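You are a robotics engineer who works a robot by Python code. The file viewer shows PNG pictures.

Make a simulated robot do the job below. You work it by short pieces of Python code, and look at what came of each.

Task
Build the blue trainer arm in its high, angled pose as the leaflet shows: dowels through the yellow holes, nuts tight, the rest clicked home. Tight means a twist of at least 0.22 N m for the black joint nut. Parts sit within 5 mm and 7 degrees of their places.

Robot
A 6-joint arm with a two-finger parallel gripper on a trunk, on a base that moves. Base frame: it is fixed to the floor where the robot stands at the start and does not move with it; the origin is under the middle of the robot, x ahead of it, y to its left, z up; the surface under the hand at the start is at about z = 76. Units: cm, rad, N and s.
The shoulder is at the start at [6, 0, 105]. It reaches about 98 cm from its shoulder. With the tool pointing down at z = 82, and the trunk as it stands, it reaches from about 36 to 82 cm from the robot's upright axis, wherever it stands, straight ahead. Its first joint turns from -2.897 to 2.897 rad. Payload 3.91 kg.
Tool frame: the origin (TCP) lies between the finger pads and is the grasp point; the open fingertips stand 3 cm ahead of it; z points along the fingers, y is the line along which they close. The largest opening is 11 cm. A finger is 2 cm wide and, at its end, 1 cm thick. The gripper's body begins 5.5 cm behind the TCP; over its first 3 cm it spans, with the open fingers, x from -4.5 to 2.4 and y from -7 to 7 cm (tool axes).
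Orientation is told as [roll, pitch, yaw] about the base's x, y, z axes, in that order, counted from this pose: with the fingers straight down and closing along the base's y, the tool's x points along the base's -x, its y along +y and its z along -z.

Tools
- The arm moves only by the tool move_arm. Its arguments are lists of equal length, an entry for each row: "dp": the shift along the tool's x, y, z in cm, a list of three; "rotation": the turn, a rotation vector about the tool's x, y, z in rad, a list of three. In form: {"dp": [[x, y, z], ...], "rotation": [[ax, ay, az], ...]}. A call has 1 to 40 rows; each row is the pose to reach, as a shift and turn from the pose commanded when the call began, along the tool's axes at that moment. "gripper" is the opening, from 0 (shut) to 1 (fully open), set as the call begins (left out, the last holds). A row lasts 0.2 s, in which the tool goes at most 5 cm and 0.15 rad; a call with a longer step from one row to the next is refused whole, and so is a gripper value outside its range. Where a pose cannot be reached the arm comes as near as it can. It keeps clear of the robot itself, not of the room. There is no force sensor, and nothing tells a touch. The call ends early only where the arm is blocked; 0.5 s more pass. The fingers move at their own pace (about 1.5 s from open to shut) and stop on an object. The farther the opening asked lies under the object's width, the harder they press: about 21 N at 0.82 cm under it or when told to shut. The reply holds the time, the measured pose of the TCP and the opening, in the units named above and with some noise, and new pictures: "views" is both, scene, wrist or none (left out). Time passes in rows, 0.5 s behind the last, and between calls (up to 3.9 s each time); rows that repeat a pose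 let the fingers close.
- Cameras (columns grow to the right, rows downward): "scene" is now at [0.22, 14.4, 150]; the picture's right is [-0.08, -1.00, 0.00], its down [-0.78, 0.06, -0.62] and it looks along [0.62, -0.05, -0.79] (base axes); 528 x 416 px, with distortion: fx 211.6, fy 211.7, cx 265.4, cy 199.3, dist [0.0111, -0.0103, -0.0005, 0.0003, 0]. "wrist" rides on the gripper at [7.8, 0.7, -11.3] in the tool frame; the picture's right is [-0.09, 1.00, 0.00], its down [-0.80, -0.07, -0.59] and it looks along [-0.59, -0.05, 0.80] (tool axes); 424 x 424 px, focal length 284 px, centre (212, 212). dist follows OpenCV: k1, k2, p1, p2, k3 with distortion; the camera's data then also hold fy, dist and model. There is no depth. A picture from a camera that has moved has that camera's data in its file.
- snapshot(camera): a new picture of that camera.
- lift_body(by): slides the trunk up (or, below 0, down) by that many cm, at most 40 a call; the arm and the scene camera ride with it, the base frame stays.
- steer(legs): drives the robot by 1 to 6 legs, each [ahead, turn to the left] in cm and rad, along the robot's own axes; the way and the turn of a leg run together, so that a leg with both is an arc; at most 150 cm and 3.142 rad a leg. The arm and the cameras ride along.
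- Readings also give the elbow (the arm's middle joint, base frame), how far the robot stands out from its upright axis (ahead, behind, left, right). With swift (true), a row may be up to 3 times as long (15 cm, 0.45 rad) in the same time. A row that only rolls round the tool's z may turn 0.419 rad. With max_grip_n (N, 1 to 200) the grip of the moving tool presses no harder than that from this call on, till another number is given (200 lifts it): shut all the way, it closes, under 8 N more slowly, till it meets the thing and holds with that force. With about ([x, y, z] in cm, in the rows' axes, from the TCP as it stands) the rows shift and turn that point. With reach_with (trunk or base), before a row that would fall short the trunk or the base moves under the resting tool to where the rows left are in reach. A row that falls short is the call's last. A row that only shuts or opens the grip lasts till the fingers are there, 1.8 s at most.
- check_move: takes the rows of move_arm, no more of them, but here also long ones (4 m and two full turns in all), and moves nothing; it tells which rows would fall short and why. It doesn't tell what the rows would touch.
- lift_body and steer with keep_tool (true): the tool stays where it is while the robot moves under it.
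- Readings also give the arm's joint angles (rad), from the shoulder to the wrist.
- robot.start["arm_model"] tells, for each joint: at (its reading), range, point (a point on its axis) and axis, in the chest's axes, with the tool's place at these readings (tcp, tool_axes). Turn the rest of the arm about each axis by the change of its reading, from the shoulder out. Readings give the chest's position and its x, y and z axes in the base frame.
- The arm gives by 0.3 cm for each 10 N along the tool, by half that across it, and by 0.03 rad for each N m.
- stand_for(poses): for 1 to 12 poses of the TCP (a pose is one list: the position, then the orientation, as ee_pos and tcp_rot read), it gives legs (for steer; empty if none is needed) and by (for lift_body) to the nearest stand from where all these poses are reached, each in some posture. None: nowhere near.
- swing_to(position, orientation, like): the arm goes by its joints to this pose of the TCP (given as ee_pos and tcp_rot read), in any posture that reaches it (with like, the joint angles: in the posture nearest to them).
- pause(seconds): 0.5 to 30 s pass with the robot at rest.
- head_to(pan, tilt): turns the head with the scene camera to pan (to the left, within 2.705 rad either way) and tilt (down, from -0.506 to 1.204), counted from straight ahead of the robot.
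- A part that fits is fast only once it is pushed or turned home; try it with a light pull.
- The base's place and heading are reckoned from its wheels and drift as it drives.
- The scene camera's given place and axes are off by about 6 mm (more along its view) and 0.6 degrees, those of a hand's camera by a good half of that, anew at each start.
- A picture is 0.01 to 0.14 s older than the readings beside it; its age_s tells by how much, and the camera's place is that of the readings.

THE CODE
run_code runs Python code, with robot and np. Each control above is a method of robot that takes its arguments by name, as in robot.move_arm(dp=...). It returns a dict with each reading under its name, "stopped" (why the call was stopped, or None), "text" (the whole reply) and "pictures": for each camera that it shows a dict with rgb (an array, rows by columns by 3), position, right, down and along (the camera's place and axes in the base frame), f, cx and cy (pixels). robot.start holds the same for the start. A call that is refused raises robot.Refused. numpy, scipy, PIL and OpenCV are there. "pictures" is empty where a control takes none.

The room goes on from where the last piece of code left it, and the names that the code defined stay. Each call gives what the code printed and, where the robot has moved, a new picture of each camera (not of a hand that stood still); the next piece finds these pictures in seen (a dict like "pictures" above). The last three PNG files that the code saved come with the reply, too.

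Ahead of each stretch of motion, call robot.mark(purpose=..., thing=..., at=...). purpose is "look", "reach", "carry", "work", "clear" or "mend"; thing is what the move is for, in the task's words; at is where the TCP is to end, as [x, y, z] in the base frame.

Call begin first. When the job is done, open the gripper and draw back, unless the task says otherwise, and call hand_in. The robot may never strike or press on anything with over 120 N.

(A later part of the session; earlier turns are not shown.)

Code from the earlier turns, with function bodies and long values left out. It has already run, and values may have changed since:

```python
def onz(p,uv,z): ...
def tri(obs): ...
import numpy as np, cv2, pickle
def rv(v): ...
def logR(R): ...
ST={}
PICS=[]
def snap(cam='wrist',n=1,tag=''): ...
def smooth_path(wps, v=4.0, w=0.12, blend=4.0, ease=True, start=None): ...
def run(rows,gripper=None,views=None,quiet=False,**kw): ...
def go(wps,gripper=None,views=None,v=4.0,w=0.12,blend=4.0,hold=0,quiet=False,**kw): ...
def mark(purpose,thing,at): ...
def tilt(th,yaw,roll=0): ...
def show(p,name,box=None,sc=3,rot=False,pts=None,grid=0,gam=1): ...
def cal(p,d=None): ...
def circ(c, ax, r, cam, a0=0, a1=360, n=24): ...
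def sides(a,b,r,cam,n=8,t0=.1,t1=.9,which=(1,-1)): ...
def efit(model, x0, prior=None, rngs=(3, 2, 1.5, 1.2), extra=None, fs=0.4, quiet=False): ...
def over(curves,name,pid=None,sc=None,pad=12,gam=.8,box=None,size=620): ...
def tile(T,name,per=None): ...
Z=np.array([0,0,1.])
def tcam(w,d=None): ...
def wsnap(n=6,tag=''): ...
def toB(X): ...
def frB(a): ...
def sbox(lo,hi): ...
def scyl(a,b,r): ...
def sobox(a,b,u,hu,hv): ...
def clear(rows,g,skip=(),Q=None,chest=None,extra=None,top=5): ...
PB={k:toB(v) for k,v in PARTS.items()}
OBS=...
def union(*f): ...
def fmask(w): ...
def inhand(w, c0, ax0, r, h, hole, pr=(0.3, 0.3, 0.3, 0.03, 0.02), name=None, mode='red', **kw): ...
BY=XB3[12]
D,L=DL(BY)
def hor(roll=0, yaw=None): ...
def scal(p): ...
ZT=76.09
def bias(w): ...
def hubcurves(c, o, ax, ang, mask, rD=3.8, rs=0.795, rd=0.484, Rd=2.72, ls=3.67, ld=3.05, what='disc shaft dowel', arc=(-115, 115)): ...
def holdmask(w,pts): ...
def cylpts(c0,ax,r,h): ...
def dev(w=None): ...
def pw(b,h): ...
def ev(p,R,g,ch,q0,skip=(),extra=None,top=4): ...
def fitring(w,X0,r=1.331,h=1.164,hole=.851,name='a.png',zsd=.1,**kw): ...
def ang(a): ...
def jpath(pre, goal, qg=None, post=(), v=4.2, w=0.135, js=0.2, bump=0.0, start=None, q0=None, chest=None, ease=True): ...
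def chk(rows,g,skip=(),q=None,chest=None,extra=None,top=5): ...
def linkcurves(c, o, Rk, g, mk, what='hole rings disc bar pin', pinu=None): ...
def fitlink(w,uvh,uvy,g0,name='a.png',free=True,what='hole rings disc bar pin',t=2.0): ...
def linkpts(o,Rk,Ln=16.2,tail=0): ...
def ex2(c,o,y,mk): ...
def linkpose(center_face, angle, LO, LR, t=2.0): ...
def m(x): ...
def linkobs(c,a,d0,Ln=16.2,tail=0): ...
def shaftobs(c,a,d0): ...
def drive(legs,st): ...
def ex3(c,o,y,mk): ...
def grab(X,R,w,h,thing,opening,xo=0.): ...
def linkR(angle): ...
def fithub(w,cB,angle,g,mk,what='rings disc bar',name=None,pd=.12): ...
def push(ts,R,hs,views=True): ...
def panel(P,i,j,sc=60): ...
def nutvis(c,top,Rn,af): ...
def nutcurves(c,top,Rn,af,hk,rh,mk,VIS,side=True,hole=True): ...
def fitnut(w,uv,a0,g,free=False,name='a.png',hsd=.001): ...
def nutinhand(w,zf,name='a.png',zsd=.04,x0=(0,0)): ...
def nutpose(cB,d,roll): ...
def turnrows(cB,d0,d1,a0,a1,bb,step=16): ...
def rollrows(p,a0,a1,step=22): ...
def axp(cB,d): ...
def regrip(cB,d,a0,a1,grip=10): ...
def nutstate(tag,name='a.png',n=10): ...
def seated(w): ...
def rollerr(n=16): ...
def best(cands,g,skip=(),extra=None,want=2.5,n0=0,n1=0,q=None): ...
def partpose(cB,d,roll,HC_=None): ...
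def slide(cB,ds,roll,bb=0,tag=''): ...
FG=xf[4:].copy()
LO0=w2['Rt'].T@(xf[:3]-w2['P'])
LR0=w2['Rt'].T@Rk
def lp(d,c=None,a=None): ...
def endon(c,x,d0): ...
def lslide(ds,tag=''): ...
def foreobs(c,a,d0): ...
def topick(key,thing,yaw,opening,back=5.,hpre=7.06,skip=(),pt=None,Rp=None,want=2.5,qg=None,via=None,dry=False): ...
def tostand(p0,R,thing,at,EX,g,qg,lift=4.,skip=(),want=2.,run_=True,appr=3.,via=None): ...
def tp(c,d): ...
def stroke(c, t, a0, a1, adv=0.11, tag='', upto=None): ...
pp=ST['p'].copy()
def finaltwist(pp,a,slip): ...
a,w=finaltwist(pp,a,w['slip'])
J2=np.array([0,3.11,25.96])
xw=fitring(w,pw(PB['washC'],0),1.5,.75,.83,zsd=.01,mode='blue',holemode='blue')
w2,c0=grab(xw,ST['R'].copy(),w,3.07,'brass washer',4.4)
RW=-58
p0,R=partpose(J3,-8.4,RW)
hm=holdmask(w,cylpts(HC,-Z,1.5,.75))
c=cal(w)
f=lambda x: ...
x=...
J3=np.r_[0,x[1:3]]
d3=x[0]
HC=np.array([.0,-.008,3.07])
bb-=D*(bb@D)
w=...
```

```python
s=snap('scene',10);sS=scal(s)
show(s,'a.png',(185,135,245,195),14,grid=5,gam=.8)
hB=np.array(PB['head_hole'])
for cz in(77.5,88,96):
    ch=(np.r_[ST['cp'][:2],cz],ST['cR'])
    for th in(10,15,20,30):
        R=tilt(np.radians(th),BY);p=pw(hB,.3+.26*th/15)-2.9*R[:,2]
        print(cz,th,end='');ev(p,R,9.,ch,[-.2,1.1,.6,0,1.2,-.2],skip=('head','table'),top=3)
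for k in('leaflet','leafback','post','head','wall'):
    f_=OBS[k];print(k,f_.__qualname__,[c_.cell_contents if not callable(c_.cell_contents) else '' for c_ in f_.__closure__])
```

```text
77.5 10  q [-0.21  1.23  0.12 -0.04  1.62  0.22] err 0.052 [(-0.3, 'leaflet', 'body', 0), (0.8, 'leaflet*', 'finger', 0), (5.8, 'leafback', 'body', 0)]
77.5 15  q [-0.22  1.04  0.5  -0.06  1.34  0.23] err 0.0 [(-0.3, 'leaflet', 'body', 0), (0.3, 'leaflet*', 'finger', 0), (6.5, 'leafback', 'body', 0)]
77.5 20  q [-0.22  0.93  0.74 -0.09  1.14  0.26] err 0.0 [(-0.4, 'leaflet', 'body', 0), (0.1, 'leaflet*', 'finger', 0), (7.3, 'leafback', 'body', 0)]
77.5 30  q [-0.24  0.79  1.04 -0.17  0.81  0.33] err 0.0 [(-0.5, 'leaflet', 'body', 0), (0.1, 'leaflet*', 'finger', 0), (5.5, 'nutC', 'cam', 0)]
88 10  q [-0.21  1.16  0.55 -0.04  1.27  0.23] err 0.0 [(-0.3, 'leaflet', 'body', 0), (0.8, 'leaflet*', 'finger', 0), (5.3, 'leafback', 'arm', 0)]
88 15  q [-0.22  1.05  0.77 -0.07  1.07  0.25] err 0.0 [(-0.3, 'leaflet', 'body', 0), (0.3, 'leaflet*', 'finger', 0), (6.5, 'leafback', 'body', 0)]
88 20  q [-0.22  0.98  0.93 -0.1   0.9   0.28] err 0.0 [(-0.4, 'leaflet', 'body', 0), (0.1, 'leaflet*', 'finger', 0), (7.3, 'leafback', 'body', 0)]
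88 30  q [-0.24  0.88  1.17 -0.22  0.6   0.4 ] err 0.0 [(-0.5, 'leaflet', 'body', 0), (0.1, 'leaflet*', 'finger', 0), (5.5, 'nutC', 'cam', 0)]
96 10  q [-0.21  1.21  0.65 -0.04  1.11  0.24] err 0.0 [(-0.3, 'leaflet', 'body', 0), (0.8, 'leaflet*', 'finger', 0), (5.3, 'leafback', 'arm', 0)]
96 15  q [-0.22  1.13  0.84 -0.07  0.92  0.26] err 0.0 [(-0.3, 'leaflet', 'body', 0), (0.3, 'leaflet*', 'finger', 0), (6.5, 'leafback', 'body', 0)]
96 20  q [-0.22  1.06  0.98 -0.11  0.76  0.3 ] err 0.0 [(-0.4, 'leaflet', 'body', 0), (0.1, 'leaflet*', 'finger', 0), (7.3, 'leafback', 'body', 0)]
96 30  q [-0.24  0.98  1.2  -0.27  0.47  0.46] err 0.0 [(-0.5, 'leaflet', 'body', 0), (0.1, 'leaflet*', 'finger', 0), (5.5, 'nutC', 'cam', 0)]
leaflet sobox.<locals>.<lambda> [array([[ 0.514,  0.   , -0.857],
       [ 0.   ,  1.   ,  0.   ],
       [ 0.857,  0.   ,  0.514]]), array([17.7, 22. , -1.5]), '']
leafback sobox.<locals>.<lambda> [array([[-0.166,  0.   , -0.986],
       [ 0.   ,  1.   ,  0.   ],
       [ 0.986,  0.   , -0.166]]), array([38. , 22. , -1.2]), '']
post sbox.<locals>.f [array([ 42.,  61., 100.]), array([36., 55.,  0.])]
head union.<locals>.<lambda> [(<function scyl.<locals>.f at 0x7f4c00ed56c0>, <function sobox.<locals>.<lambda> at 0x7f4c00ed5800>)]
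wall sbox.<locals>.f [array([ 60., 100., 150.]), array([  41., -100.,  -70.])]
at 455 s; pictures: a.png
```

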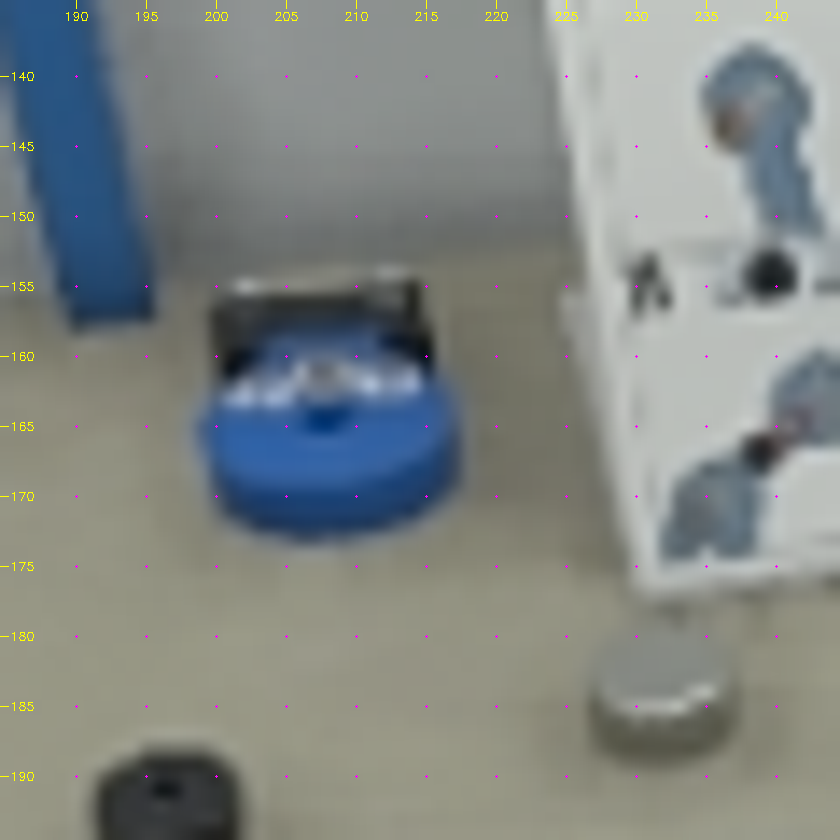

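```python
print('disc',toB(onz(sS,(207.6,164.6),ZT+2)),'leaf corner',toB(onz(sS,(230,177.3),ZT)),'pegs',toB(onz(sS,(202.3,155),ZT+3.2)),toB(onz(sS,(212.5,154.2),ZT+3.2)))
def headgrip(X,th,ya,dl=0.,tip=.2):
    R=tilt(np.radians(th),BY+np.radians(ya));s_,c_=np.sin(np.radians(th)),np.cos(np.radians(th))
    # pad point (x=0,z=zc) on the disc's diameter at height 1.15
    zc=2.95-(1.15-tip-s_)/c_
    return np.r_[X[:2],ZT+1.15]-zc*R[:,2]+dl*R[:,1],R
for th in(15,20,25,30):
    for ya in(-15,-30,-40):
        for dl in(0,1.):
            p,R=headgrip(pw(hB,0),th,ya,dl);print(th,ya,dl,end='');ev(p,R,8.4+2*dl,None,[-.2,1.,.7,0,1.2,.5],skip=('head','table'),top=2)
```

```text
disc [26.719 50.494  0.846] leaf corner [17.953 42.258 -1.154] pegs [33.566 52.337  2.046] [33.313 47.928  2.046]
15 -15 0  q [-0.24  1.12  0.34 -0.13  1.45  0.51] err 0.0 [(-0.3, 'leaflet', 'body', 0), (1.1, 'leaflet*', 'finger', 0)]
15 -15 1.0  q [-0.25  1.27  0.03 -0.13  1.61  0.5 ] err 0.011 [(0.3, 'leaflet', 'body', 0), (1.1, 'leaflet*', 'finger', 0)]
15 -30 0  q [-0.25  1.19  0.21 -0.18  1.56  0.77] err 0.049 [(-0.4, 'leaflet', 'body', 0), (1.6, 'leaflet*', 'finger', 0)]
15 -30 1.0  q [-0.26  1.24  0.12 -0.18  1.6   0.77] err 0.062 [(0.1, 'leaflet', 'body', 0), (1.6, 'leaflet*', 'finger', 0)]
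15 -40 0  q [-0.26  1.18  0.23 -0.21  1.58  0.95] err 0.07 [(-0.2, 'leaflet', 'body', 0), (2.1, 'leaflet*', 'finger', 0)]
15 -40 1.0  q [-0.27  1.2   0.19 -0.21  1.6   0.96] err 0.101 [(0.3, 'leaflet', 'body', 0), (1.9, 'post', 'body', 0)]
20 -15 0  q [-0.25  0.98  0.65 -0.18  1.22  0.56] err 0.0 [(-0.4, 'leaflet', 'body', 0), (1.1, 'leaflet*', 'finger', 0)]
20 -15 1.0  q [-0.26  1.01  0.59 -0.18  1.25  0.56] err 0.0 [(0.3, 'leaflet', 'body', 0), (1.1, 'leaflet*', 'finger', 0)]
20 -30 0  q [-0.27  1.06  0.47 -0.25  1.36  0.83] err 0.0 [(-0.4, 'leaflet', 'body', 0), (1.8, 'leaflet*', 'finger', 0)]
20 -30 1.0  q [-0.28  1.17  0.27 -0.25  1.47  0.81] err 0.0 [(0.4, 'leaflet', 'body', 0), (1.8, 'leaflet*', 'finger', 0)]
20 -40 0  q [-0.28  1.26  0.08 -0.29  1.61  0.95] err 0.012 [(-0.1, 'leaflet', 'body', 0), (2.3, 'leaflet*', 'finger', 0)]
20 -40 1.0  q [-0.29  1.16  0.29 -0.29  1.5   0.99] err 0.051 [(0.7, 'leaflet', 'body', 0), (2.3, 'leaflet*', 'finger', 0)]
25 -15 0  q [-0.26  0.9   0.82 -0.25  1.06  0.62] err 0.0 [(-0.5, 'leaflet', 'body', 0), (1.2, 'leaflet*', 'finger', 0)]
25 -15 1.0  q [-0.28  0.92  0.77 -0.25  1.08  0.62] err 0.0 [(0.4, 'leaflet', 'body', 0), (1.2, 'leaflet*', 'finger', 0)]
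25 -30 0  q [-0.29  0.97  0.67 -0.34  1.21  0.9 ] err 0.0 [(-0.2, 'leaflet', 'body', 0), (1.9, 'leaflet*', 'finger', 0)]
25 -30 1.0  q [-0.3   1.02  0.59 -0.34  1.25  0.89] err 0.0 [(0.7, 'leaflet', 'body', 0), (1.9, 'leaflet*', 'finger', 0)]
25 -40 0  q [-0.3   1.06  0.5  -0.38  1.36  1.05] err 0.0 [(0.5, 'leaflet', 'body', 0), (2.5, 'leaflet*', 'finger', 0)]
25 -40 1.0  q [-0.31  1.17  0.28 -0.37  1.46  1.02] err 0.0 [(1.2, 'leaflet', 'body', 0), (2.5, 'leaflet*', 'finger', 0)]
30 -15 0  q [-0.28  0.84  0.95 -0.33  0.92  0.69] err 0.0 [(-0.4, 'leaflet', 'body', 0), (1.3, 'leaflet*', 'finger', 0)]
30 -15 1.0  q [-0.29  0.86  0.91 -0.33  0.94  0.7 ] err 0.0 [(0.6, 'leaflet', 'body', 0), (1.3, 'leaflet*', 'finger', 0)]
30 -30 0  q [-0.31  0.92  0.81 -0.43  1.09  0.98] err 0.0 [(0.2, 'leaflet', 'body', 0), (2.1, 'leaflet*', 'finger', 0)]
30 -30 1.0  q [-0.32  0.95  0.74 -0.43  1.13  0.97] err 0.0 [(1.1, 'leaflet', 'body', 0), (2.1, 'leaflet*', 'finger', 0)]
30 -40 0  q [-0.33  0.99  0.65 -0.47  1.24  1.13] err 0.0 [(1.3, 'leaflet', 'body', 0), (2.6, 'leaflet*', 'finger', 0)]
30 -40 1.0  q [-0.33  1.05  0.55 -0.46  1.29  1.11] err 0.0 [(1.7, 'leaflet', 'body', 0), (2.6, 'leaflet*', 'finger', 0)]
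at 455 s; pictures: none, as the robot has not moved
```

```python
wS=[p for p in PICS if p['tag']=='brass washer standoff'][0];wC=[p for p in PICS if p['tag']=='washC pre'][0];wG=[p for p in PICS if p['tag']=='grey spacer standoff'][0]
tile([show(wS,None,(50,165,110,245),8,grid=10),show(s,None,(205,85,265,185),7,grid=10),show(wC,None,(320,140,424,250),6,grid=10)],'a.png',3)
print('weight wrist',toB(onz(cal(wC),(374,188),ZT+1.8)),'scene',toB(onz(sS,(232,183),ZT+1.8)))
```

```text
weight wrist [11.514 42.428  0.646] scene [11.168 42.111  0.646]
at 455 s; pictures: a.png
```

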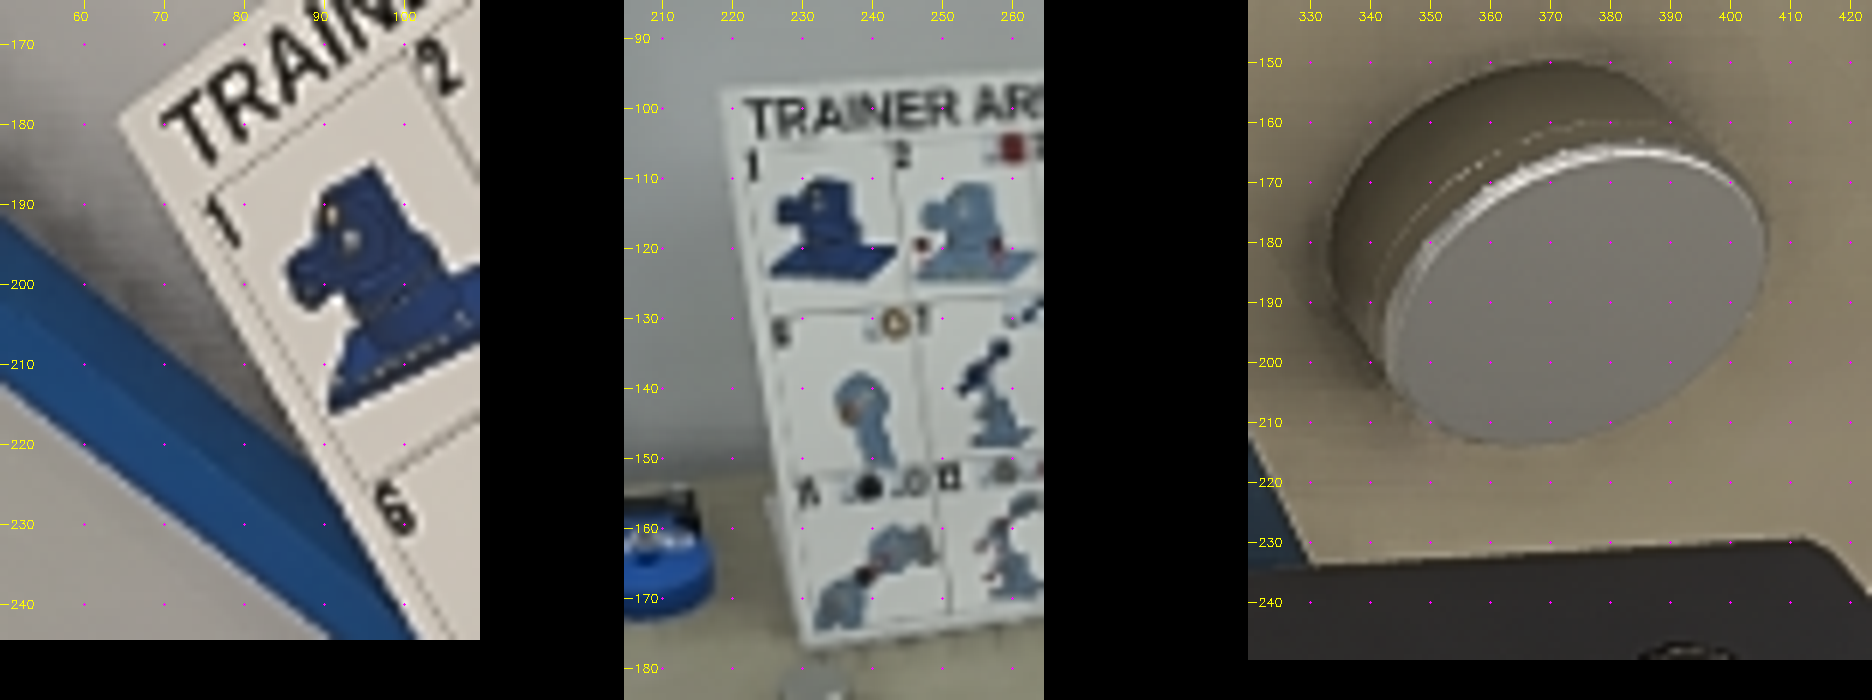

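```python
r_=tri([(cal(wS),(64.0,179.3)),(sS,(218.2,97.2))]);print(r_);TL=r_[0] if isinstance(r_,tuple) else r_
print('top left',toB(TL))
print('bottom left',toB(onz(sS,(229.8,177.3),ZT)),'back foot',toB(onz(sS,(224.6,155.3),ZT)))
```

```text
(array([ 86.998,  38.971, 102.736]), [array([0., 0.]), array([-0., -0.])])
top left [32.112 42.367 25.493]
bottom left [17.972 42.337 -1.154] back foot [37.259 42.577 -1.154]
at 455 s; pictures: none, as the robot has not moved
```

```python
OBS['leaflet']=sobox([17.9,21.2,-1.5],[32.2,21.2,25.6],[0,1,0],21.2,.4);OBS['leafback']=sobox([37.5,21.2,-1.2],[32.4,21.2,25.5],[0,1,0],21.4,.5)
mark('clear','brass washer',ST['p']-7*D)
p,R=partpose(J3,-.35,RW);run([(p+bb,R)],quiet=True);run([(p+bb,R)],gripper=4.2/11,quiet=True)
w=wsnap(8,'wash3 released');c=cal(w);mk=fmask(w)
f=lambda x:hubcurves(c,frB(x[:3]),D,x[3],mk,what='disc dowel',arc=(-80,80))+[(c,k,'rgb',mk) for k in sides(frB(x[:3])-.8*D,frB(x[:3])-3.5*D,.795,c,10,.1,.9)]
x=efit(f,np.r_[-.4,J3[1:],.18],[.04,.3,.3,.1]);over(f(x),'b.png',size=600);XW=x
OBS['link2']=foreobs(J2,40.3,-.7);OBS['shaft3']=shaftobs(J3,10.3,-.4);OBS['wash3']=scyl([-1.15,*J3[1:]],[-.4,*J3[1:]],1.5)
hB=np.array([26.9,50.6]);pg,Rg=headgrip(pw(hB,0),22,-15,.3)
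pn=pg-5.5*Rg[:,2]+1.2*L;via=pn-9*D+1.5*L+2*Z
pre=[(ST['p']-7.5*D,ST['R'])]
C=[(lambda b=b:jpath(pre,(via,Rg),[-.3,.6,1.4,-.2,.9,.6],post=[(pn,Rg)],bump=b)) for b in(-2*D+2*L,-4*D+2*L+1*Z,-6.5*D+2*L+2*Z,-9*D+3*L+3*Z,-12*D+4*L+3*Z)]
rows,c_=best(C,9.6,('head',),n0=3,want=2.2);ok,c2=chk(rows,9.6,skip=('wash3','shaft3'));assert ok and c_>1.5
mark('reach','head',pn);run(rows[:4]+[],quiet=True) if False else None
run(rows,gripper=.5);w=wsnap(8,'head pre');show(w,'a.png',(100,40,340,260),4,grid=20,gam=.7)
```

```text
fit [-0.398 -9.011 36.316  0.183] 
 sd [0.029 0.007 0.005 0.003] rms 0.32 n 78 / 83
cand 3 rows 36 [(3.2, 'leaflet', 'body', 32), (3.8, 'leaflet*', 'finger', 32), (3.8, 'nut2*', 'tip', 5)]
n 36 err 0.0 q [-0.3   0.89  0.68 -0.21  1.25  0.6 ] step [0.07 0.12 0.19 0.08 0.06 0.07] marg 0.6 5 minJ6 1.03 
    [(1.7, 'link2*', 'tip', 0), (3.2, 'head*', 'tip', 35), (3.2, 'leaflet', 'body', 35), (3.8, 'leaflet*', 'finger', 35), (3.8, 'nut2*', 'tip', 8)]
t 463.6 tcp [76.95 47.55 84.48] err(tool) [-0.023  0.116  0.03 ] rerr [-0.002  0.002 -0.001] gap 5.54 q [-0.297  0.894  0.674 -0.211  1.255  0.6  ]
at 464 s; pictures: scene, wrist, b.png, a.png
```

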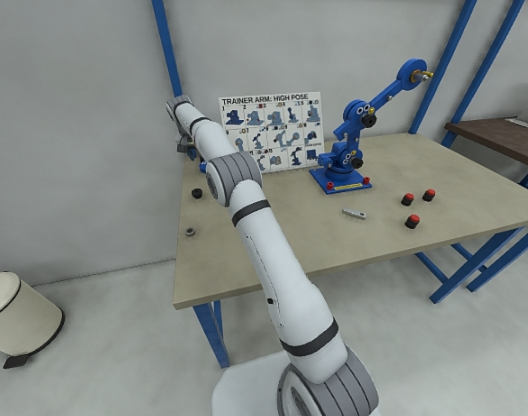

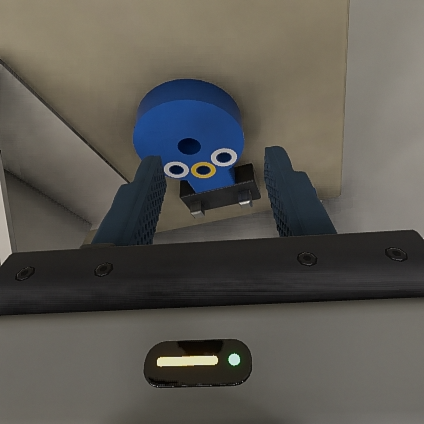

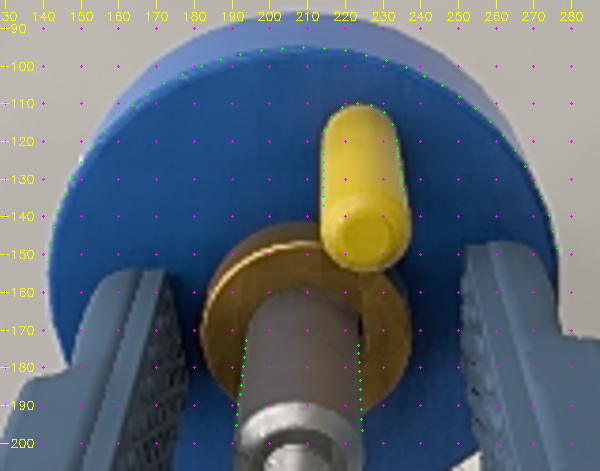

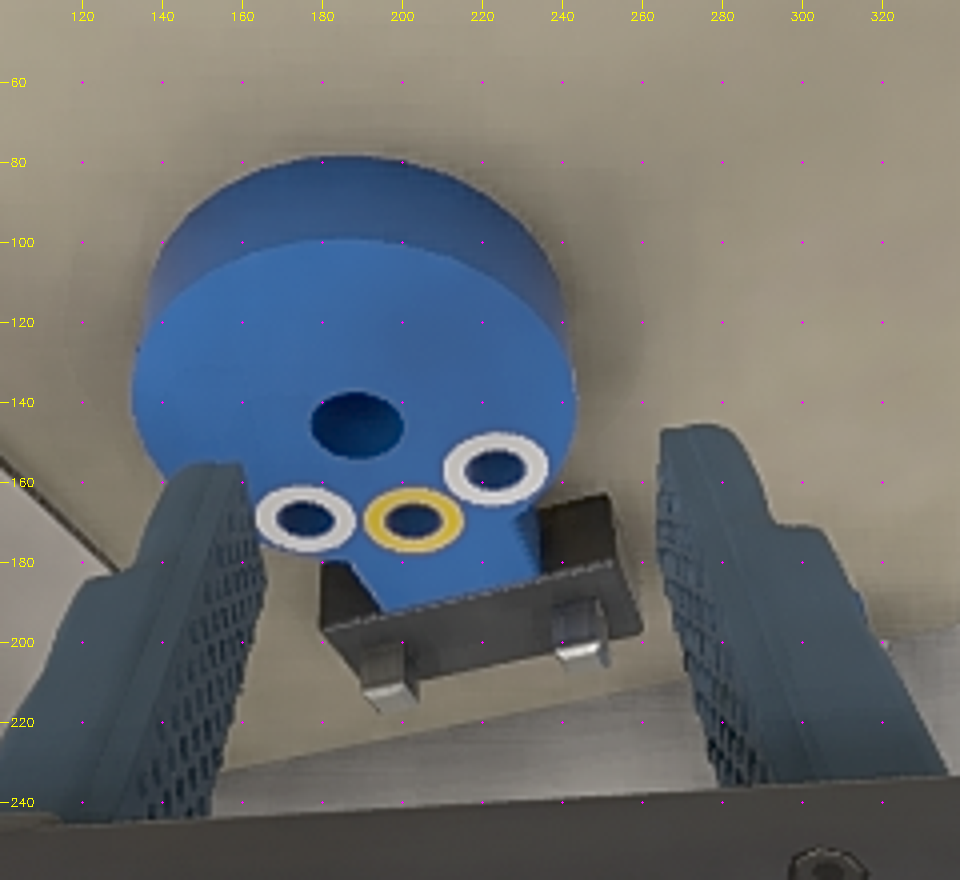

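```python
wh=w;HG=FG.copy();HG[2:5]=[0,np.pi/4,-np.pi/4]
def headcurves(c,o,Rk,g,mk,what='hole rings rim foot'):
    out=linkcurves(c,o,Rk,g,mk,' '.join(k for k in what.split() if k in('hole','rings')));n=Rk[:,2]
    if 'rim' in what:out.append((c,circ(o-.03*n,n,g[7]-.02,c,-100,100,30),'rgb',mk))
    if 'foot' in what:out.append((c,circ(o-1.97*n,n,g[7]-.02,c,-60,60,16),'blue',mk))
    return out
c=cal(wh);mk=fmask(wh);h=onz(c,(188.7,145.5),ZT+2);y=onz(c,(202.7,169.3),ZT+2);a0=np.arctan2(*(y-h)[1::-1])
f=lambda x:headcurves(c,x[:3],rv([0,0,x[3]]),HG,mk)
xh=efit(f,np.r_[h,a0],[1,1,.1,.1],rngs=(3,2,1.5,1.2));over(f(xh),'a.png',size=800);print(toB(xh[:3]),xh[3]-BY)
Rk=rv([0,0,xh[3]])
for nm,uv,hh in(('bar near R',(179.7,197),2),('bar near L',(252.5,180),2),('bar far L',(260,196.5),2),('bar foot L',(251.5,163),0),('peg R',(197,213),3.2),('peg L',(245,202.5),3.2),('peg R base',(195,200.5),2),('peg L base',(243.5,189.5),2)):
    print(nm,Rk.T@(onz(c,uv,xh[2]-2+hh)-xh[:3]))
```

```text
fit [80.006 45.631 78.066  0.22 ] 
 sd [0.013 0.005 0.015 0.003] rms 0.16 n 163 / 168
[26.763 50.406  0.822] -0.0023331055576706894
bar near R [ 5.398 -3.24   0.   ]
bar near L [5.371 3.285 0.   ]
bar far L [7.955 3.378 0.   ]
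bar foot L [ 5.625  3.341 -2.   ]
peg R [ 6.644 -2.107  1.2  ]
peg L [6.579 2.251 1.2  ]
peg R base [ 6.407 -2.208  0.   ]
peg L base [6.383 2.273 0.   ]
at 464 s; pictures: a.png
```

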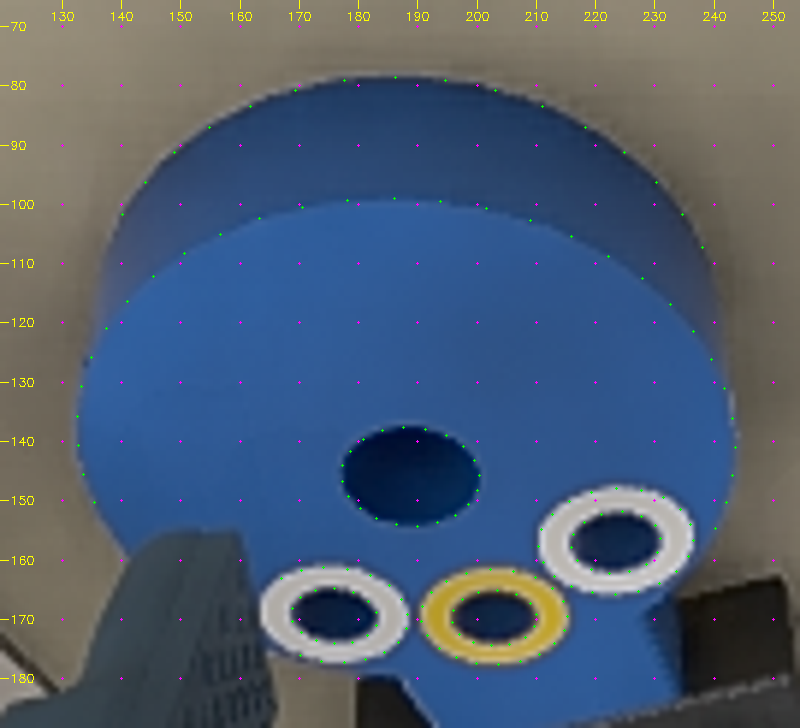

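```python
pg,Rg=headgrip(xh[:3],22,-15,.2);pg=pg-.7*bias(wh)
OBS['head']=union(scyl([26.76,50.41,-1.15],[26.76,50.41,.85],3.8),sbox([32.2,47.1,-1.15],[34.8,53.7,2.1]))
rows=smooth_path([(pg-3.3*Rg[:,2],Rg),(pg,Rg)],v=1.,blend=1.)
ok,c_=chk(rows,9.4);assert ok and c_>.1
print(clear(rows[:3],6.,top=2))
mark('reach','head',pg);run(rows,gripper=9.4/11);assert ST['gap']>9
w1=wsnap(4);hh=w1['Rt'].T@(xh[:3]-w1['P']);print('hub in tool',hh)
run([(pg,Rg)],gripper=0,max_grip_n=200);w2=wsnap(8,'head held')
def headinhand(w,o0,R0_,name=None,pr=(.3,.3,.3,.02,.02,.03)):
    c=tcam(w);mk=fmask(w);f=lambda x:headcurves(c,x[:3],rv(x[3:6])@R0_,HG,mk)
    x=efit(f,np.r_[o0,0,0,0],pr,rngs=(5,4,3,2,1.5,1.2))
    if name:over(f(x),name,size=800)
    return x[:3],rv(x[3:6])@R0_
LO0=w2['Rt'].T@(xh[:3]-w2['P']);LO0[1]=0;LR0=w2['Rt'].T@Rk;print(LO0)
LO,LR=headinhand(w2,LO0,LR0,'a.png')
```

```text
n 8 err 0.0 q [-0.26  0.93  0.74 -0.21  1.15  0.59] step [0.01 0.01 0.02 0.   0.02 0.  ] marg 0.64 2 minJ6 1.15 
    [(0.0, 'table*', 'tip', 7), (0.8, 'head*', 'tip', 7), (1.1, 'leaflet', 'body', 6), (2.4, 'leaflet*', 'finger', 7), (4.6, 'table', 'arm', 7)]
Traceback (most recent call last):
  File "code162", line 4, in <module>
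    ok,c_=chk(rows,9.4);assert ok and c_>.1
                               ^^^^^^^^^^^^
AssertionError
at 464 s; pictures: none, as the robot has not moved
```

```python
print(bias(wh));pg=pg+.15*Z
rows=smooth_path([(pg-3.3*Rg[:,2],Rg),(pg,Rg)],v=1.,blend=1.)
ok,c_=chk(rows,9.4);assert ok and c_>=.1
print(clear(rows[:3],6.,top=2))
mark('reach','head',pg);run(rows,gripper=9.4/11);assert ST['gap']>9
w1=wsnap(4);hh=w1['Rt'].T@(xh[:3]-w1['P']);print('hub in tool',hh)
run([(pg,Rg)],gripper=0,max_grip_n=200);w2=wsnap(8,'head held')
def headinhand(w,o0,R0_,name=None,pr=(.3,.3,.3,.02,.02,.03)):
    c=tcam(w);mk=fmask(w);f=lambda x:headcurves(c,x[:3],rv(x[3:6])@R0_,HG,mk)
    x=efit(f,np.r_[o0,0,0,0],pr,rngs=(5,4,3,2,1.5,1.2))
    if name:over(f(x),name,size=800)
    return x[:3],rv(x[3:6])@R0_
LO0=w2['Rt'].T@(xh[:3]-w2['P']);LO0[1]=0;LR0=w2['Rt'].T@Rk;print(LO0)
LO,LR=headinhand(w2,LO0,LR0,'a.png')
```

```text
[ 0.018  0.071 -0.003]
n 8 err 0.0 q [-0.26  0.93  0.73 -0.21  1.15  0.59] step [0.01 0.01 0.02 0.   0.02 0.01] marg 0.64 2 minJ6 1.15 
    [(0.2, 'table*', 'tip', 7), (0.8, 'head*', 'tip', 7), (1.1, 'leaflet', 'body', 6), (2.4, 'leaflet*', 'finger', 7), (4.6, 'table', 'arm', 7)]
[(1.6, 'leaflet', 'body', 2), (1.7, 'head*', 'tip', 2)]
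t 465.5 tcp [79.21 45.95 79.41] err(tool) [-0.016  0.138  0.16 ] rerr [-0.002  0.002 -0.001] gap 9.39 q [-0.262  0.937  0.726 -0.208  1.154  0.585]
hub in tool [-0.307 -0.233  1.583]
t 466.7 tcp [79.01 45.9  79.47] err(tool) [0.145 0.08  0.03 ] rerr [-0.002  0.002 -0.001] gap 7.55 q [-0.262  0.935  0.728 -0.208  1.154  0.585]
[-0.368  0.     1.665]
fit [-0.283  0.004  1.637  0.004  0.006  0.015] 
 sd [0.008 0.005 0.017 0.003 0.002 0.002] rms 0.15 n 154 / 168
at 467 s; pictures: scene, wrist, a.png
```

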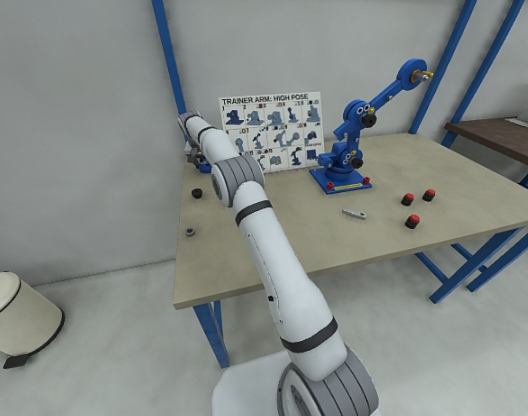

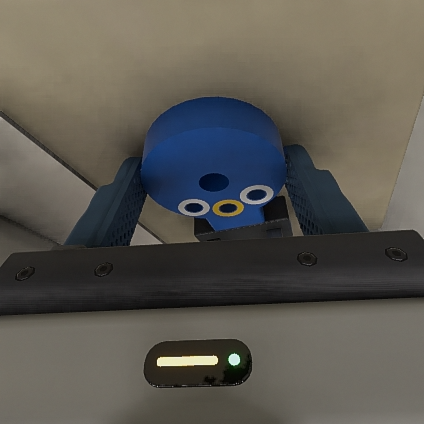

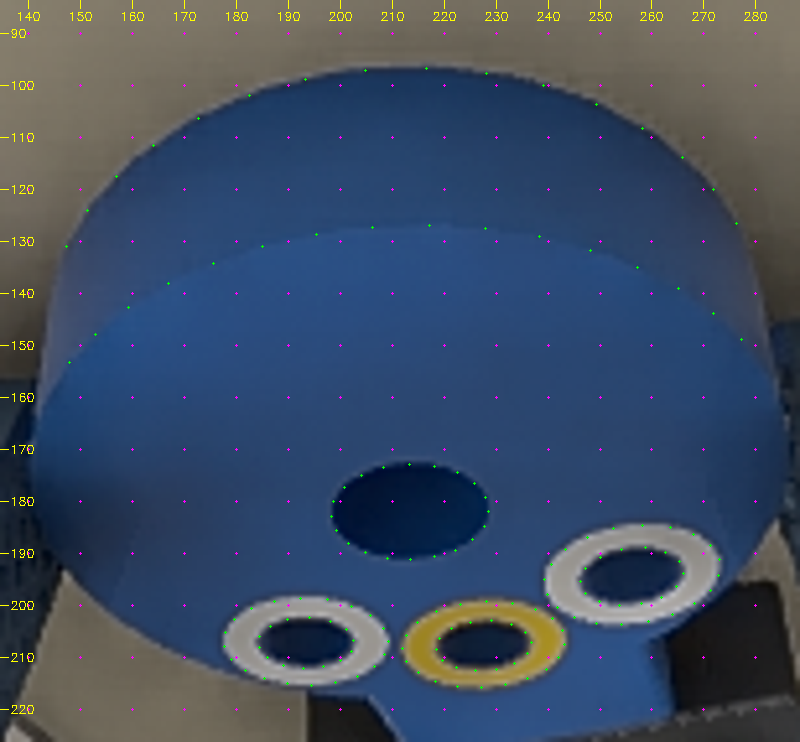

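```python
mark('carry','head',frB([-4,*J3[1:]]))
go([(ST['p']+1.5*Z+.7*L-.7*D,ST['R'])],v=.7);w3=wsnap(8,'head lifted');LOa,LRa=headinhand(w3,LO,LR)
LO,LR=LOa,LRa;OBS.pop('head')
def headpts(o,Rk):
    u,v,n=Rk.T;P=[]
    for a in np.linspace(0,2*np.pi,24,endpoint=False):P+=[[*(o+3.8*(np.cos(a)*u+np.sin(a)*v)-h*n),0] for h in(0,2)]
    for a in(5.5,8):
        for b in(-3.3,0,3.3):P+=[[*(o+a*u+b*v-h*n),0] for h in(-1.2,2)]
    return np.array(P)
EX=headpts(LO,LR);AH=np.radians(10.4);J3=np.array([0,-9.0,36.28])
p0,R=lp(-7.4,J3,AH)
for qg in([1.1,.2,1.5,1.7,1.1,-.3],):
    q=ev(p0,R,7.55,None,qg,extra=EX);ev(*lp(-1.15,J3,AH),9.,None,q,top=6)
pre=[(ST['p']+3*Z+1.3*L-6*D,ST['R']),(ST['p']+7*Z+1.*L-15*D,ST['R'])]
C=[(lambda b=b:jpath(pre,(p0-3*D,R),q,post=[(p0,R)],bump=b,w=.11,v=3.8)) for b in(-2*D+2*L,-4*D+2*L+1*Z,-6.5*D+2*L+2*Z,-9*D+3*L+3*Z,-12*D+4*L+3*Z)]
rows,c_=best(C,7.55,(),EX,want=2.5,n0=3,n1=3);chk(rows,7.55,extra=EX)
```

```text
t 467.9 tcp [78.42 46.41 80.96] err(tool) [-0.081  0.072  0.132] rerr [-0.     0.002 -0.001] gap 7.54 q [-0.274  0.915  0.728 -0.209  1.178  0.593]
fit [-0.274  0.006  1.621  0.001  0.001  0.   ] 
 sd [0.009 0.005 0.018 0.003 0.002 0.002] rms 0.18 n 153 / 168
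  q [ 1.03 -0.02  1.79  1.79  0.66 -0.24] err 0.0 [(4.0, 'shaft3*', 'part', 0), (6.4, 'link2*', 'part', 0), (6.6, 'wash3*', 'part', 0), (10.7, 'nut2*', 'part', 0)]
  q [ 0.91  0.06  1.69  1.84  0.53 -0.27] err 0.0 [(1.0, 'link2*', 'tip', 0), (3.0, 'wash3*', 'tip', 0), (3.7, 'shaft3*', 'tip', 0), (5.2, 'shaft3', 'body', 0), (6.8, 'link2', 'body', 0), (7.1, 'nut2', 'body', 0)]
cand 3 rows 28 [(4.3, 'nut2*', 'part', 16), (4.5, 'nutC*', 'part', 0), (5.1, 'shaft3*', 'part', 20)]
n 28 err 0.0 q [ 1.03 -0.02  1.79  1.79  0.66 -0.24] step [0.09 0.11 0.15 0.11 0.04 0.05] marg 0.52 2 minJ6 0.66 
    [(1.9, 'leaflet', 'body', 0), (2.0, 'table*', 'part', 0), (3.1, 'post*', 'part', 0), (3.9, 'leaflet*', 'finger', 0), (4.0, 'shaft3*', 'part', 27)]
at 468 s; pictures: scene, wrist
```

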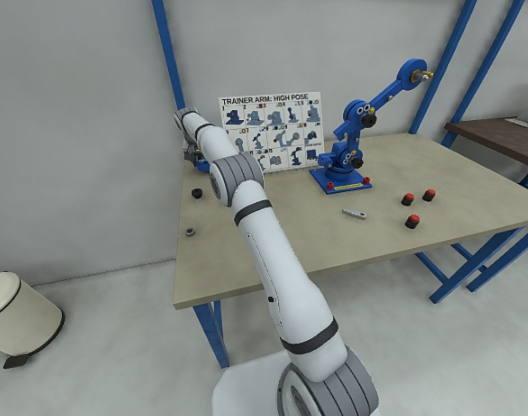

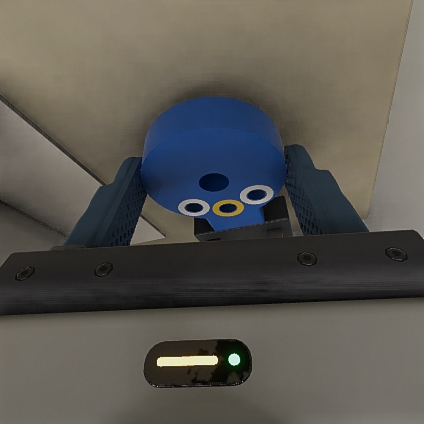

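```python
run(rows);w=wsnap(10,'head standoff');print('bias B',bias(w)@np.c_[D,L,Z],logR(w['cR'].T@w['Rt']))
LO,LR=headinhand(w,LO,LR);c=cal(w)
hm=holdmask(w,EX[:,:3])
cs=hubcurves(c,frB([-.4,*J3[1:]]),D,AH,hm)+[(c,circ(frB([-1.15,*J3[1:]]),D,1.5,c,-120,120,20),'rgb',hm)]
over(cs,'a.png',size=1000,pad=40)
```

```text
t 474.0 tcp [ 56.2  -19.64 113.59] err(tool) [ 0.098  0.01  -0.115] rerr [ 0.003  0.003 -0.003] gap 7.54 q [ 1.033 -0.026  1.792  1.787  0.654 -0.236]
bias B [-0.001  0.047  0.01 ] [ 0.003  0.002 -0.002]
fit [-0.276  0.002  1.652 -0.    -0.001 -0.   ] 
 sd [0.01  0.005 0.019 0.003 0.002 0.002] rms 0.21 n 151 / 168
at 474 s; pictures: scene, wrist, a.png
```

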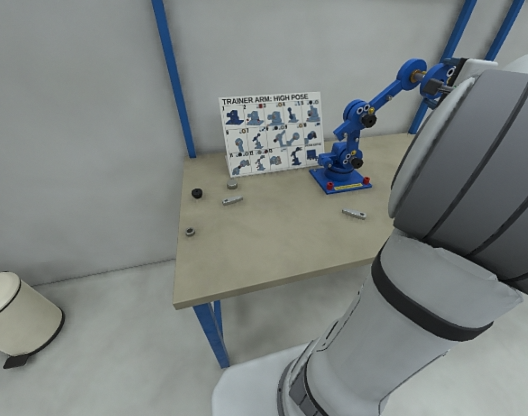

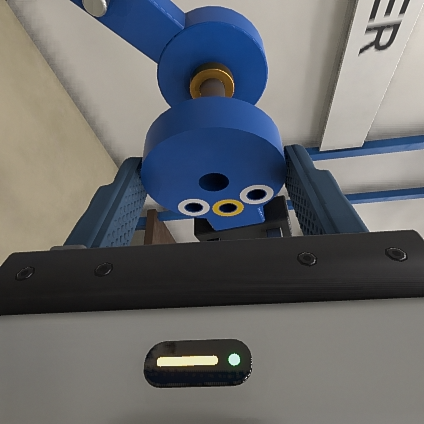

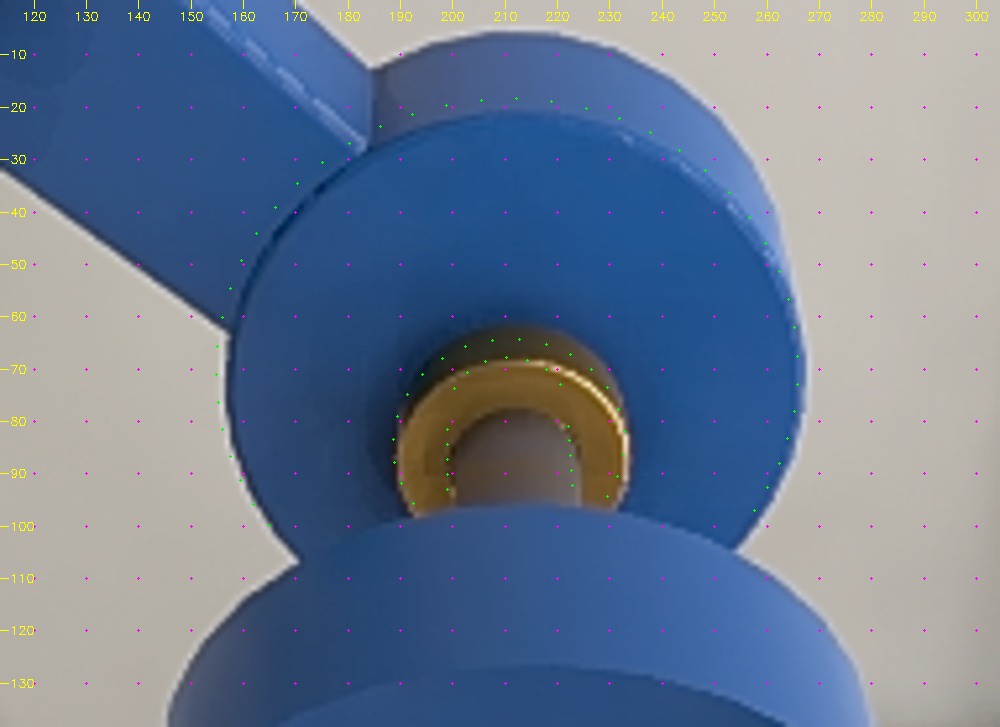

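```python
def fe(x):
    o=frB(x[:3])
    return [(c,circ(o+.06*D,D,3.8,c,-35,110,30),'rgb',hm),(c,circ(o+.06*D,D,3.8,c,-110,35,30)[:12],'rgb',hm),(c,circ(o+1.94*D,D,3.8,c,-22,22,10),'blue',hm),
            (c,circ(o-.75*D,D,1.5,c,-110,110,24),'red',hm),(c,circ(o-.75*D,D,.8,c,-80,80,10),'rgb',hm),(c,circ(o,D,1.5,c,-50,50,10),'blue',hm)]
for pd in(.03,.5):x=efit(fe,np.r_[-.4,J3[1]-.15,J3[2]+.08],[pd,.4,.4],rngs=(2.5,2,1.5,1.2))
over(fe(x),'a.png',size=900,pad=20)
print('hole now',toB(w['P']+w['Rt']@(LO-2*LR[:,2])),'axis',(w['Rt']@LR[:,2])@np.c_[D,L,Z],'u',(w['Rt']@LR[:,0])@np.c_[D,L,Z])
```

```text
fit [-0.567 -9.123 36.348] 
 sd [0.031 0.016 0.006] rms 0.49 n 93 / 96
fit [-0.606 -9.103 36.35 ] 
 sd [0.033 0.017 0.006] rms 0.48 n 92 / 96
hole now [-7.372 -8.961 36.274] axis [-1.    -0.001  0.003] u [ 0.002 -0.983  0.182]
at 474 s; pictures: a.png
```

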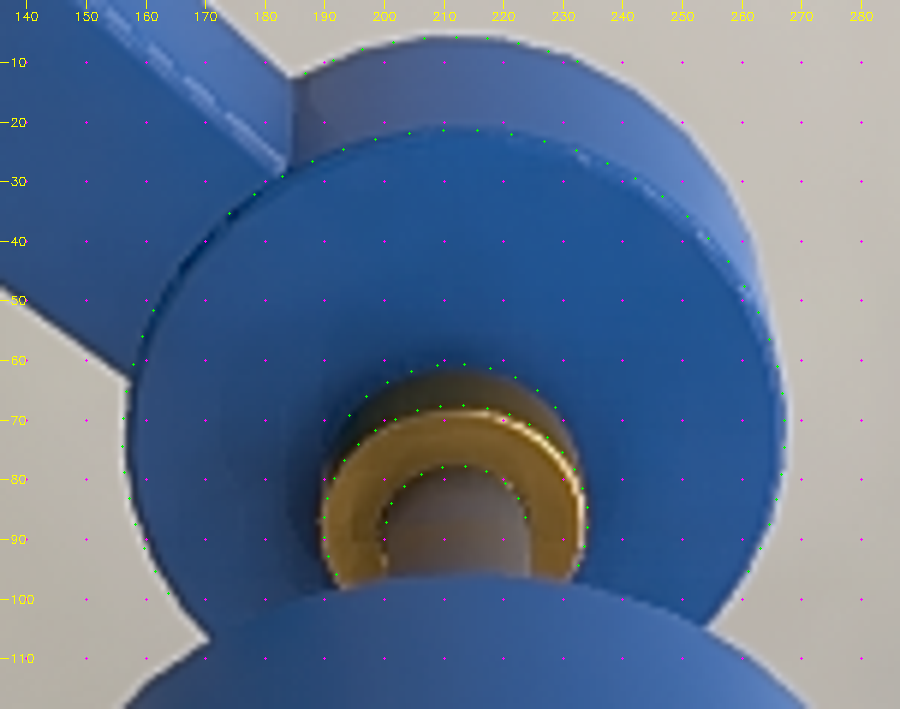

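```python
cor=-.17*L+.07*Z;pS,RS=ST['p'].copy(),ST['R'].copy()
def lslide(ds,tag='',d0=-7.37):
    run([(pS+cor+(d-d0)*D,RS) for d in ds],quiet=True);w=wsnap(8,tag)
    print('give B',bias(w)@np.c_[D,L,Z],'rot',logR(w['cR'].T@w['Rt']),'hole',toB(w['P']+w['Rt']@(LO-2*LR[:,2])),'gap',ST['gap']);return w
w=lslide([-7,-6.3,-5.6,-5,-4.5,-4.1,-3.75,-3.45,-3.15,-2.9]);o1,R1=headinhand(w,LO,LR)
if bias(w)@D>-.25 and np.linalg.norm(logR(R1@LR.T))<.03:
    w=lslide([-2.5,-2.,-1.5,-1.1,-.85,-.75],'head press');o1,R1=headinhand(w,LO,LR)
print(toB(w['P']+w['Rt']@(o1-2*R1[:,2])))
show(w,'a.png',(120,50,310,250),5,gam=.7)
```

```text
give B [ 0.056  0.061 -0.007] rot [ 0.003  0.005 -0.003] hole [-2.841 -9.105 36.326] gap 7.54
fit [-0.262  0.001  1.627 -0.     0.002 -0.001] 
 sd [0.01  0.005 0.021 0.003 0.002 0.002] rms 0.24 n 148 / 168
give B [-0.656  0.079  0.012] rot [ 0.002  0.001 -0.001] hole [-1.407 -9.102 36.349] gap 7.55
fit [-0.264  0.004  1.624  0.     0.008  0.001] 
 sd [0.01  0.006 0.02  0.003 0.002 0.002] rms 0.36 n 136 / 168
[-1.429 -9.064 36.352]
at 478 s; pictures: scene, wrist, a.png
```

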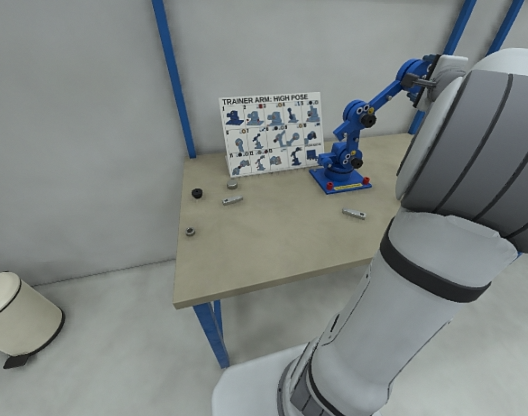

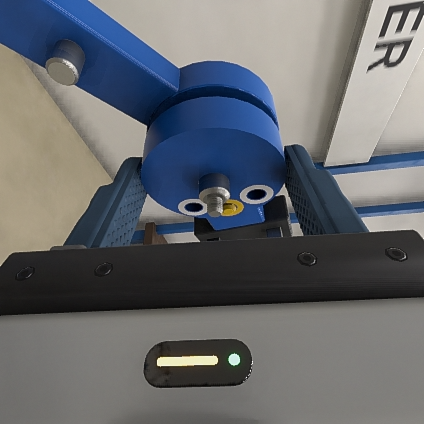

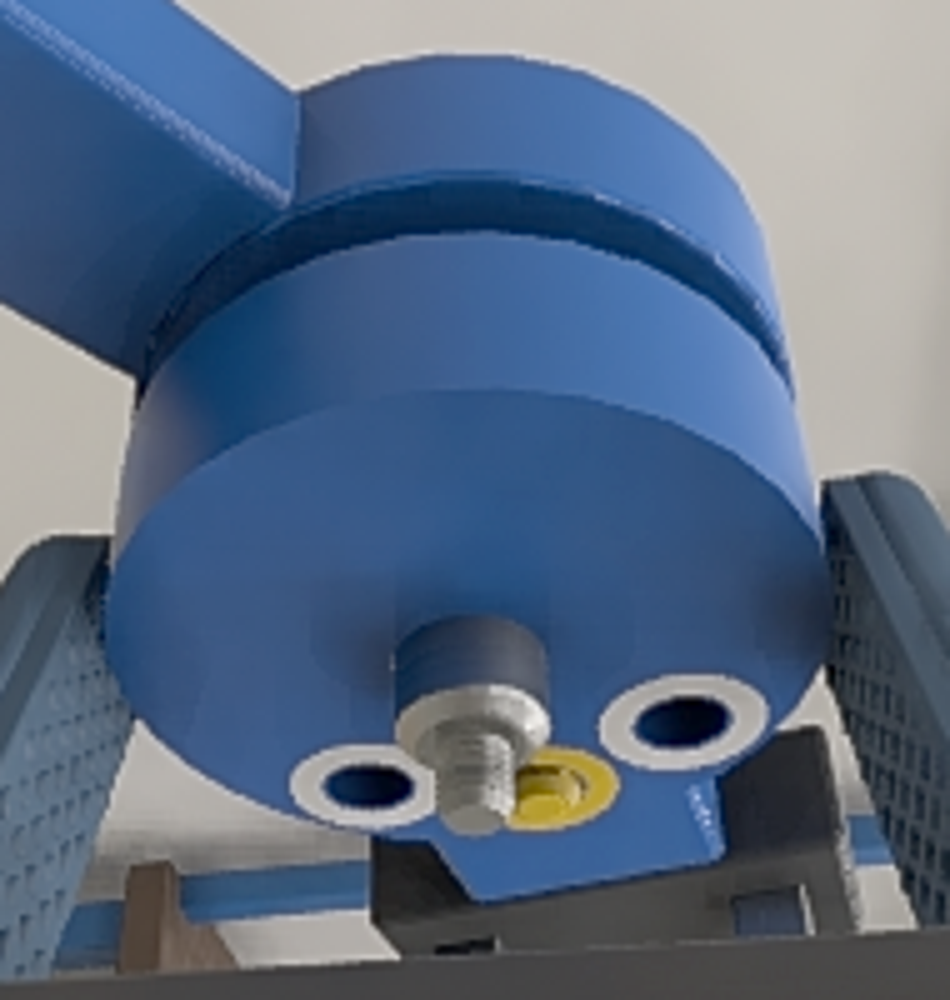

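```python
mark('clear','head',ST['p']-6*D)
run([(pS+cor+(-1.36+7.37)*D,RS)],quiet=True);run([(ST['p'],RS)],gripper=9./11,quiet=True)
w=wsnap(8,'head released');o1,R1=headinhand(w,LO,LR,'b.png');print('face',toB(w['P']+w['Rt']@o1),'u',(w['Rt']@R1[:,0])@np.c_[D,L,Z],'n',(w['Rt']@R1[:,2])@np.c_[D,L,Z])
J3=np.array([0,-9.07,36.33]);dd=np.array([1.,0,0]);u_=ang(10.4);v_=ang(100.4)
OBS['headm']=union(scyl(J3-3.45*dd,J3-1.4*dd,3.8),sobox(J3-2.4*dd+3*u_,J3-2.4*dd+5.6*u_,dd,1.05,1.6),sobox(J3-2.4*dd+5.5*u_,J3-2.4*dd+8*u_,dd,1.05,3.35),*[scyl(J3-4.8*dd+6.8*u_+s_*2.23*v_,J3-3.4*dd+6.8*u_+s_*2.23*v_,.7) for s_ in(1,-1)])
pn=pw(PB['ringB'],6.56);az=np.arctan2(*(pn-ST['cp'])[1::-1]);Rp=tilt(0,az)
pre=[(ST['p']-5.5*D,ST['R'])]
C=[(lambda b=b:jpath(pre,(pn+2*Z,Rp),[-.5,.3,1.8,0,1.1,0],post=[(pn,Rp)],bump=b)) for b in(-2*D+2*L,-4*D+2*L+1*Z,-6.5*D+2*L+2*Z,-9*D+3*L+3*Z)]
rows,c_=best(C,9.,('ringB',),n0=3,want=2.2);assert c_>1.5
# close to the smaller opening only once clear of the head
k=next(i for i,r_ in enumerate(rows) if (ST['p']-r_[0])@D>4.5);print(k,len(rows))
mark('reach','grey spacer',pn);run(rows)
w=wsnap(8,'ringB pre');xw=fitring(w,pw(PB['ringB'],0),zsd=.01);print(toB(xw))
```

```text
fit [-0.26   0.06   1.46   0.005  0.011  0.02 ] 
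 sd [0.008 0.004 0.016 0.003 0.002 0.002] rms 0.35 n 149 / 168
face [-3.502 -9.105 36.315] u [ 0.011 -0.987  0.16 ] n [-1.    -0.012 -0.001]
cand 0 rows 25 [(3.4, 'table*', 'tip', 21), (4.8, 'nut2*', 'tip', 0), (5.3, 'headm*', 'tip', 0)]
1 25
t 484.4 tcp [43.81 44.3  82.47] err(tool) [-0.051 -0.029  0.18 ] rerr [ 0.002  0.005 -0.   ] gap 9.02 q [-0.506  0.23   1.784 -0.002  1.129  0.054]
fit [43.695 44.464 76.088] 
 sd [0.006 0.006 0.01 ] rms 0.29 n 63 / 64
[-8.91  57.284 -1.156]
at 484 s; pictures: scene, wrist, b.png, a.png
```

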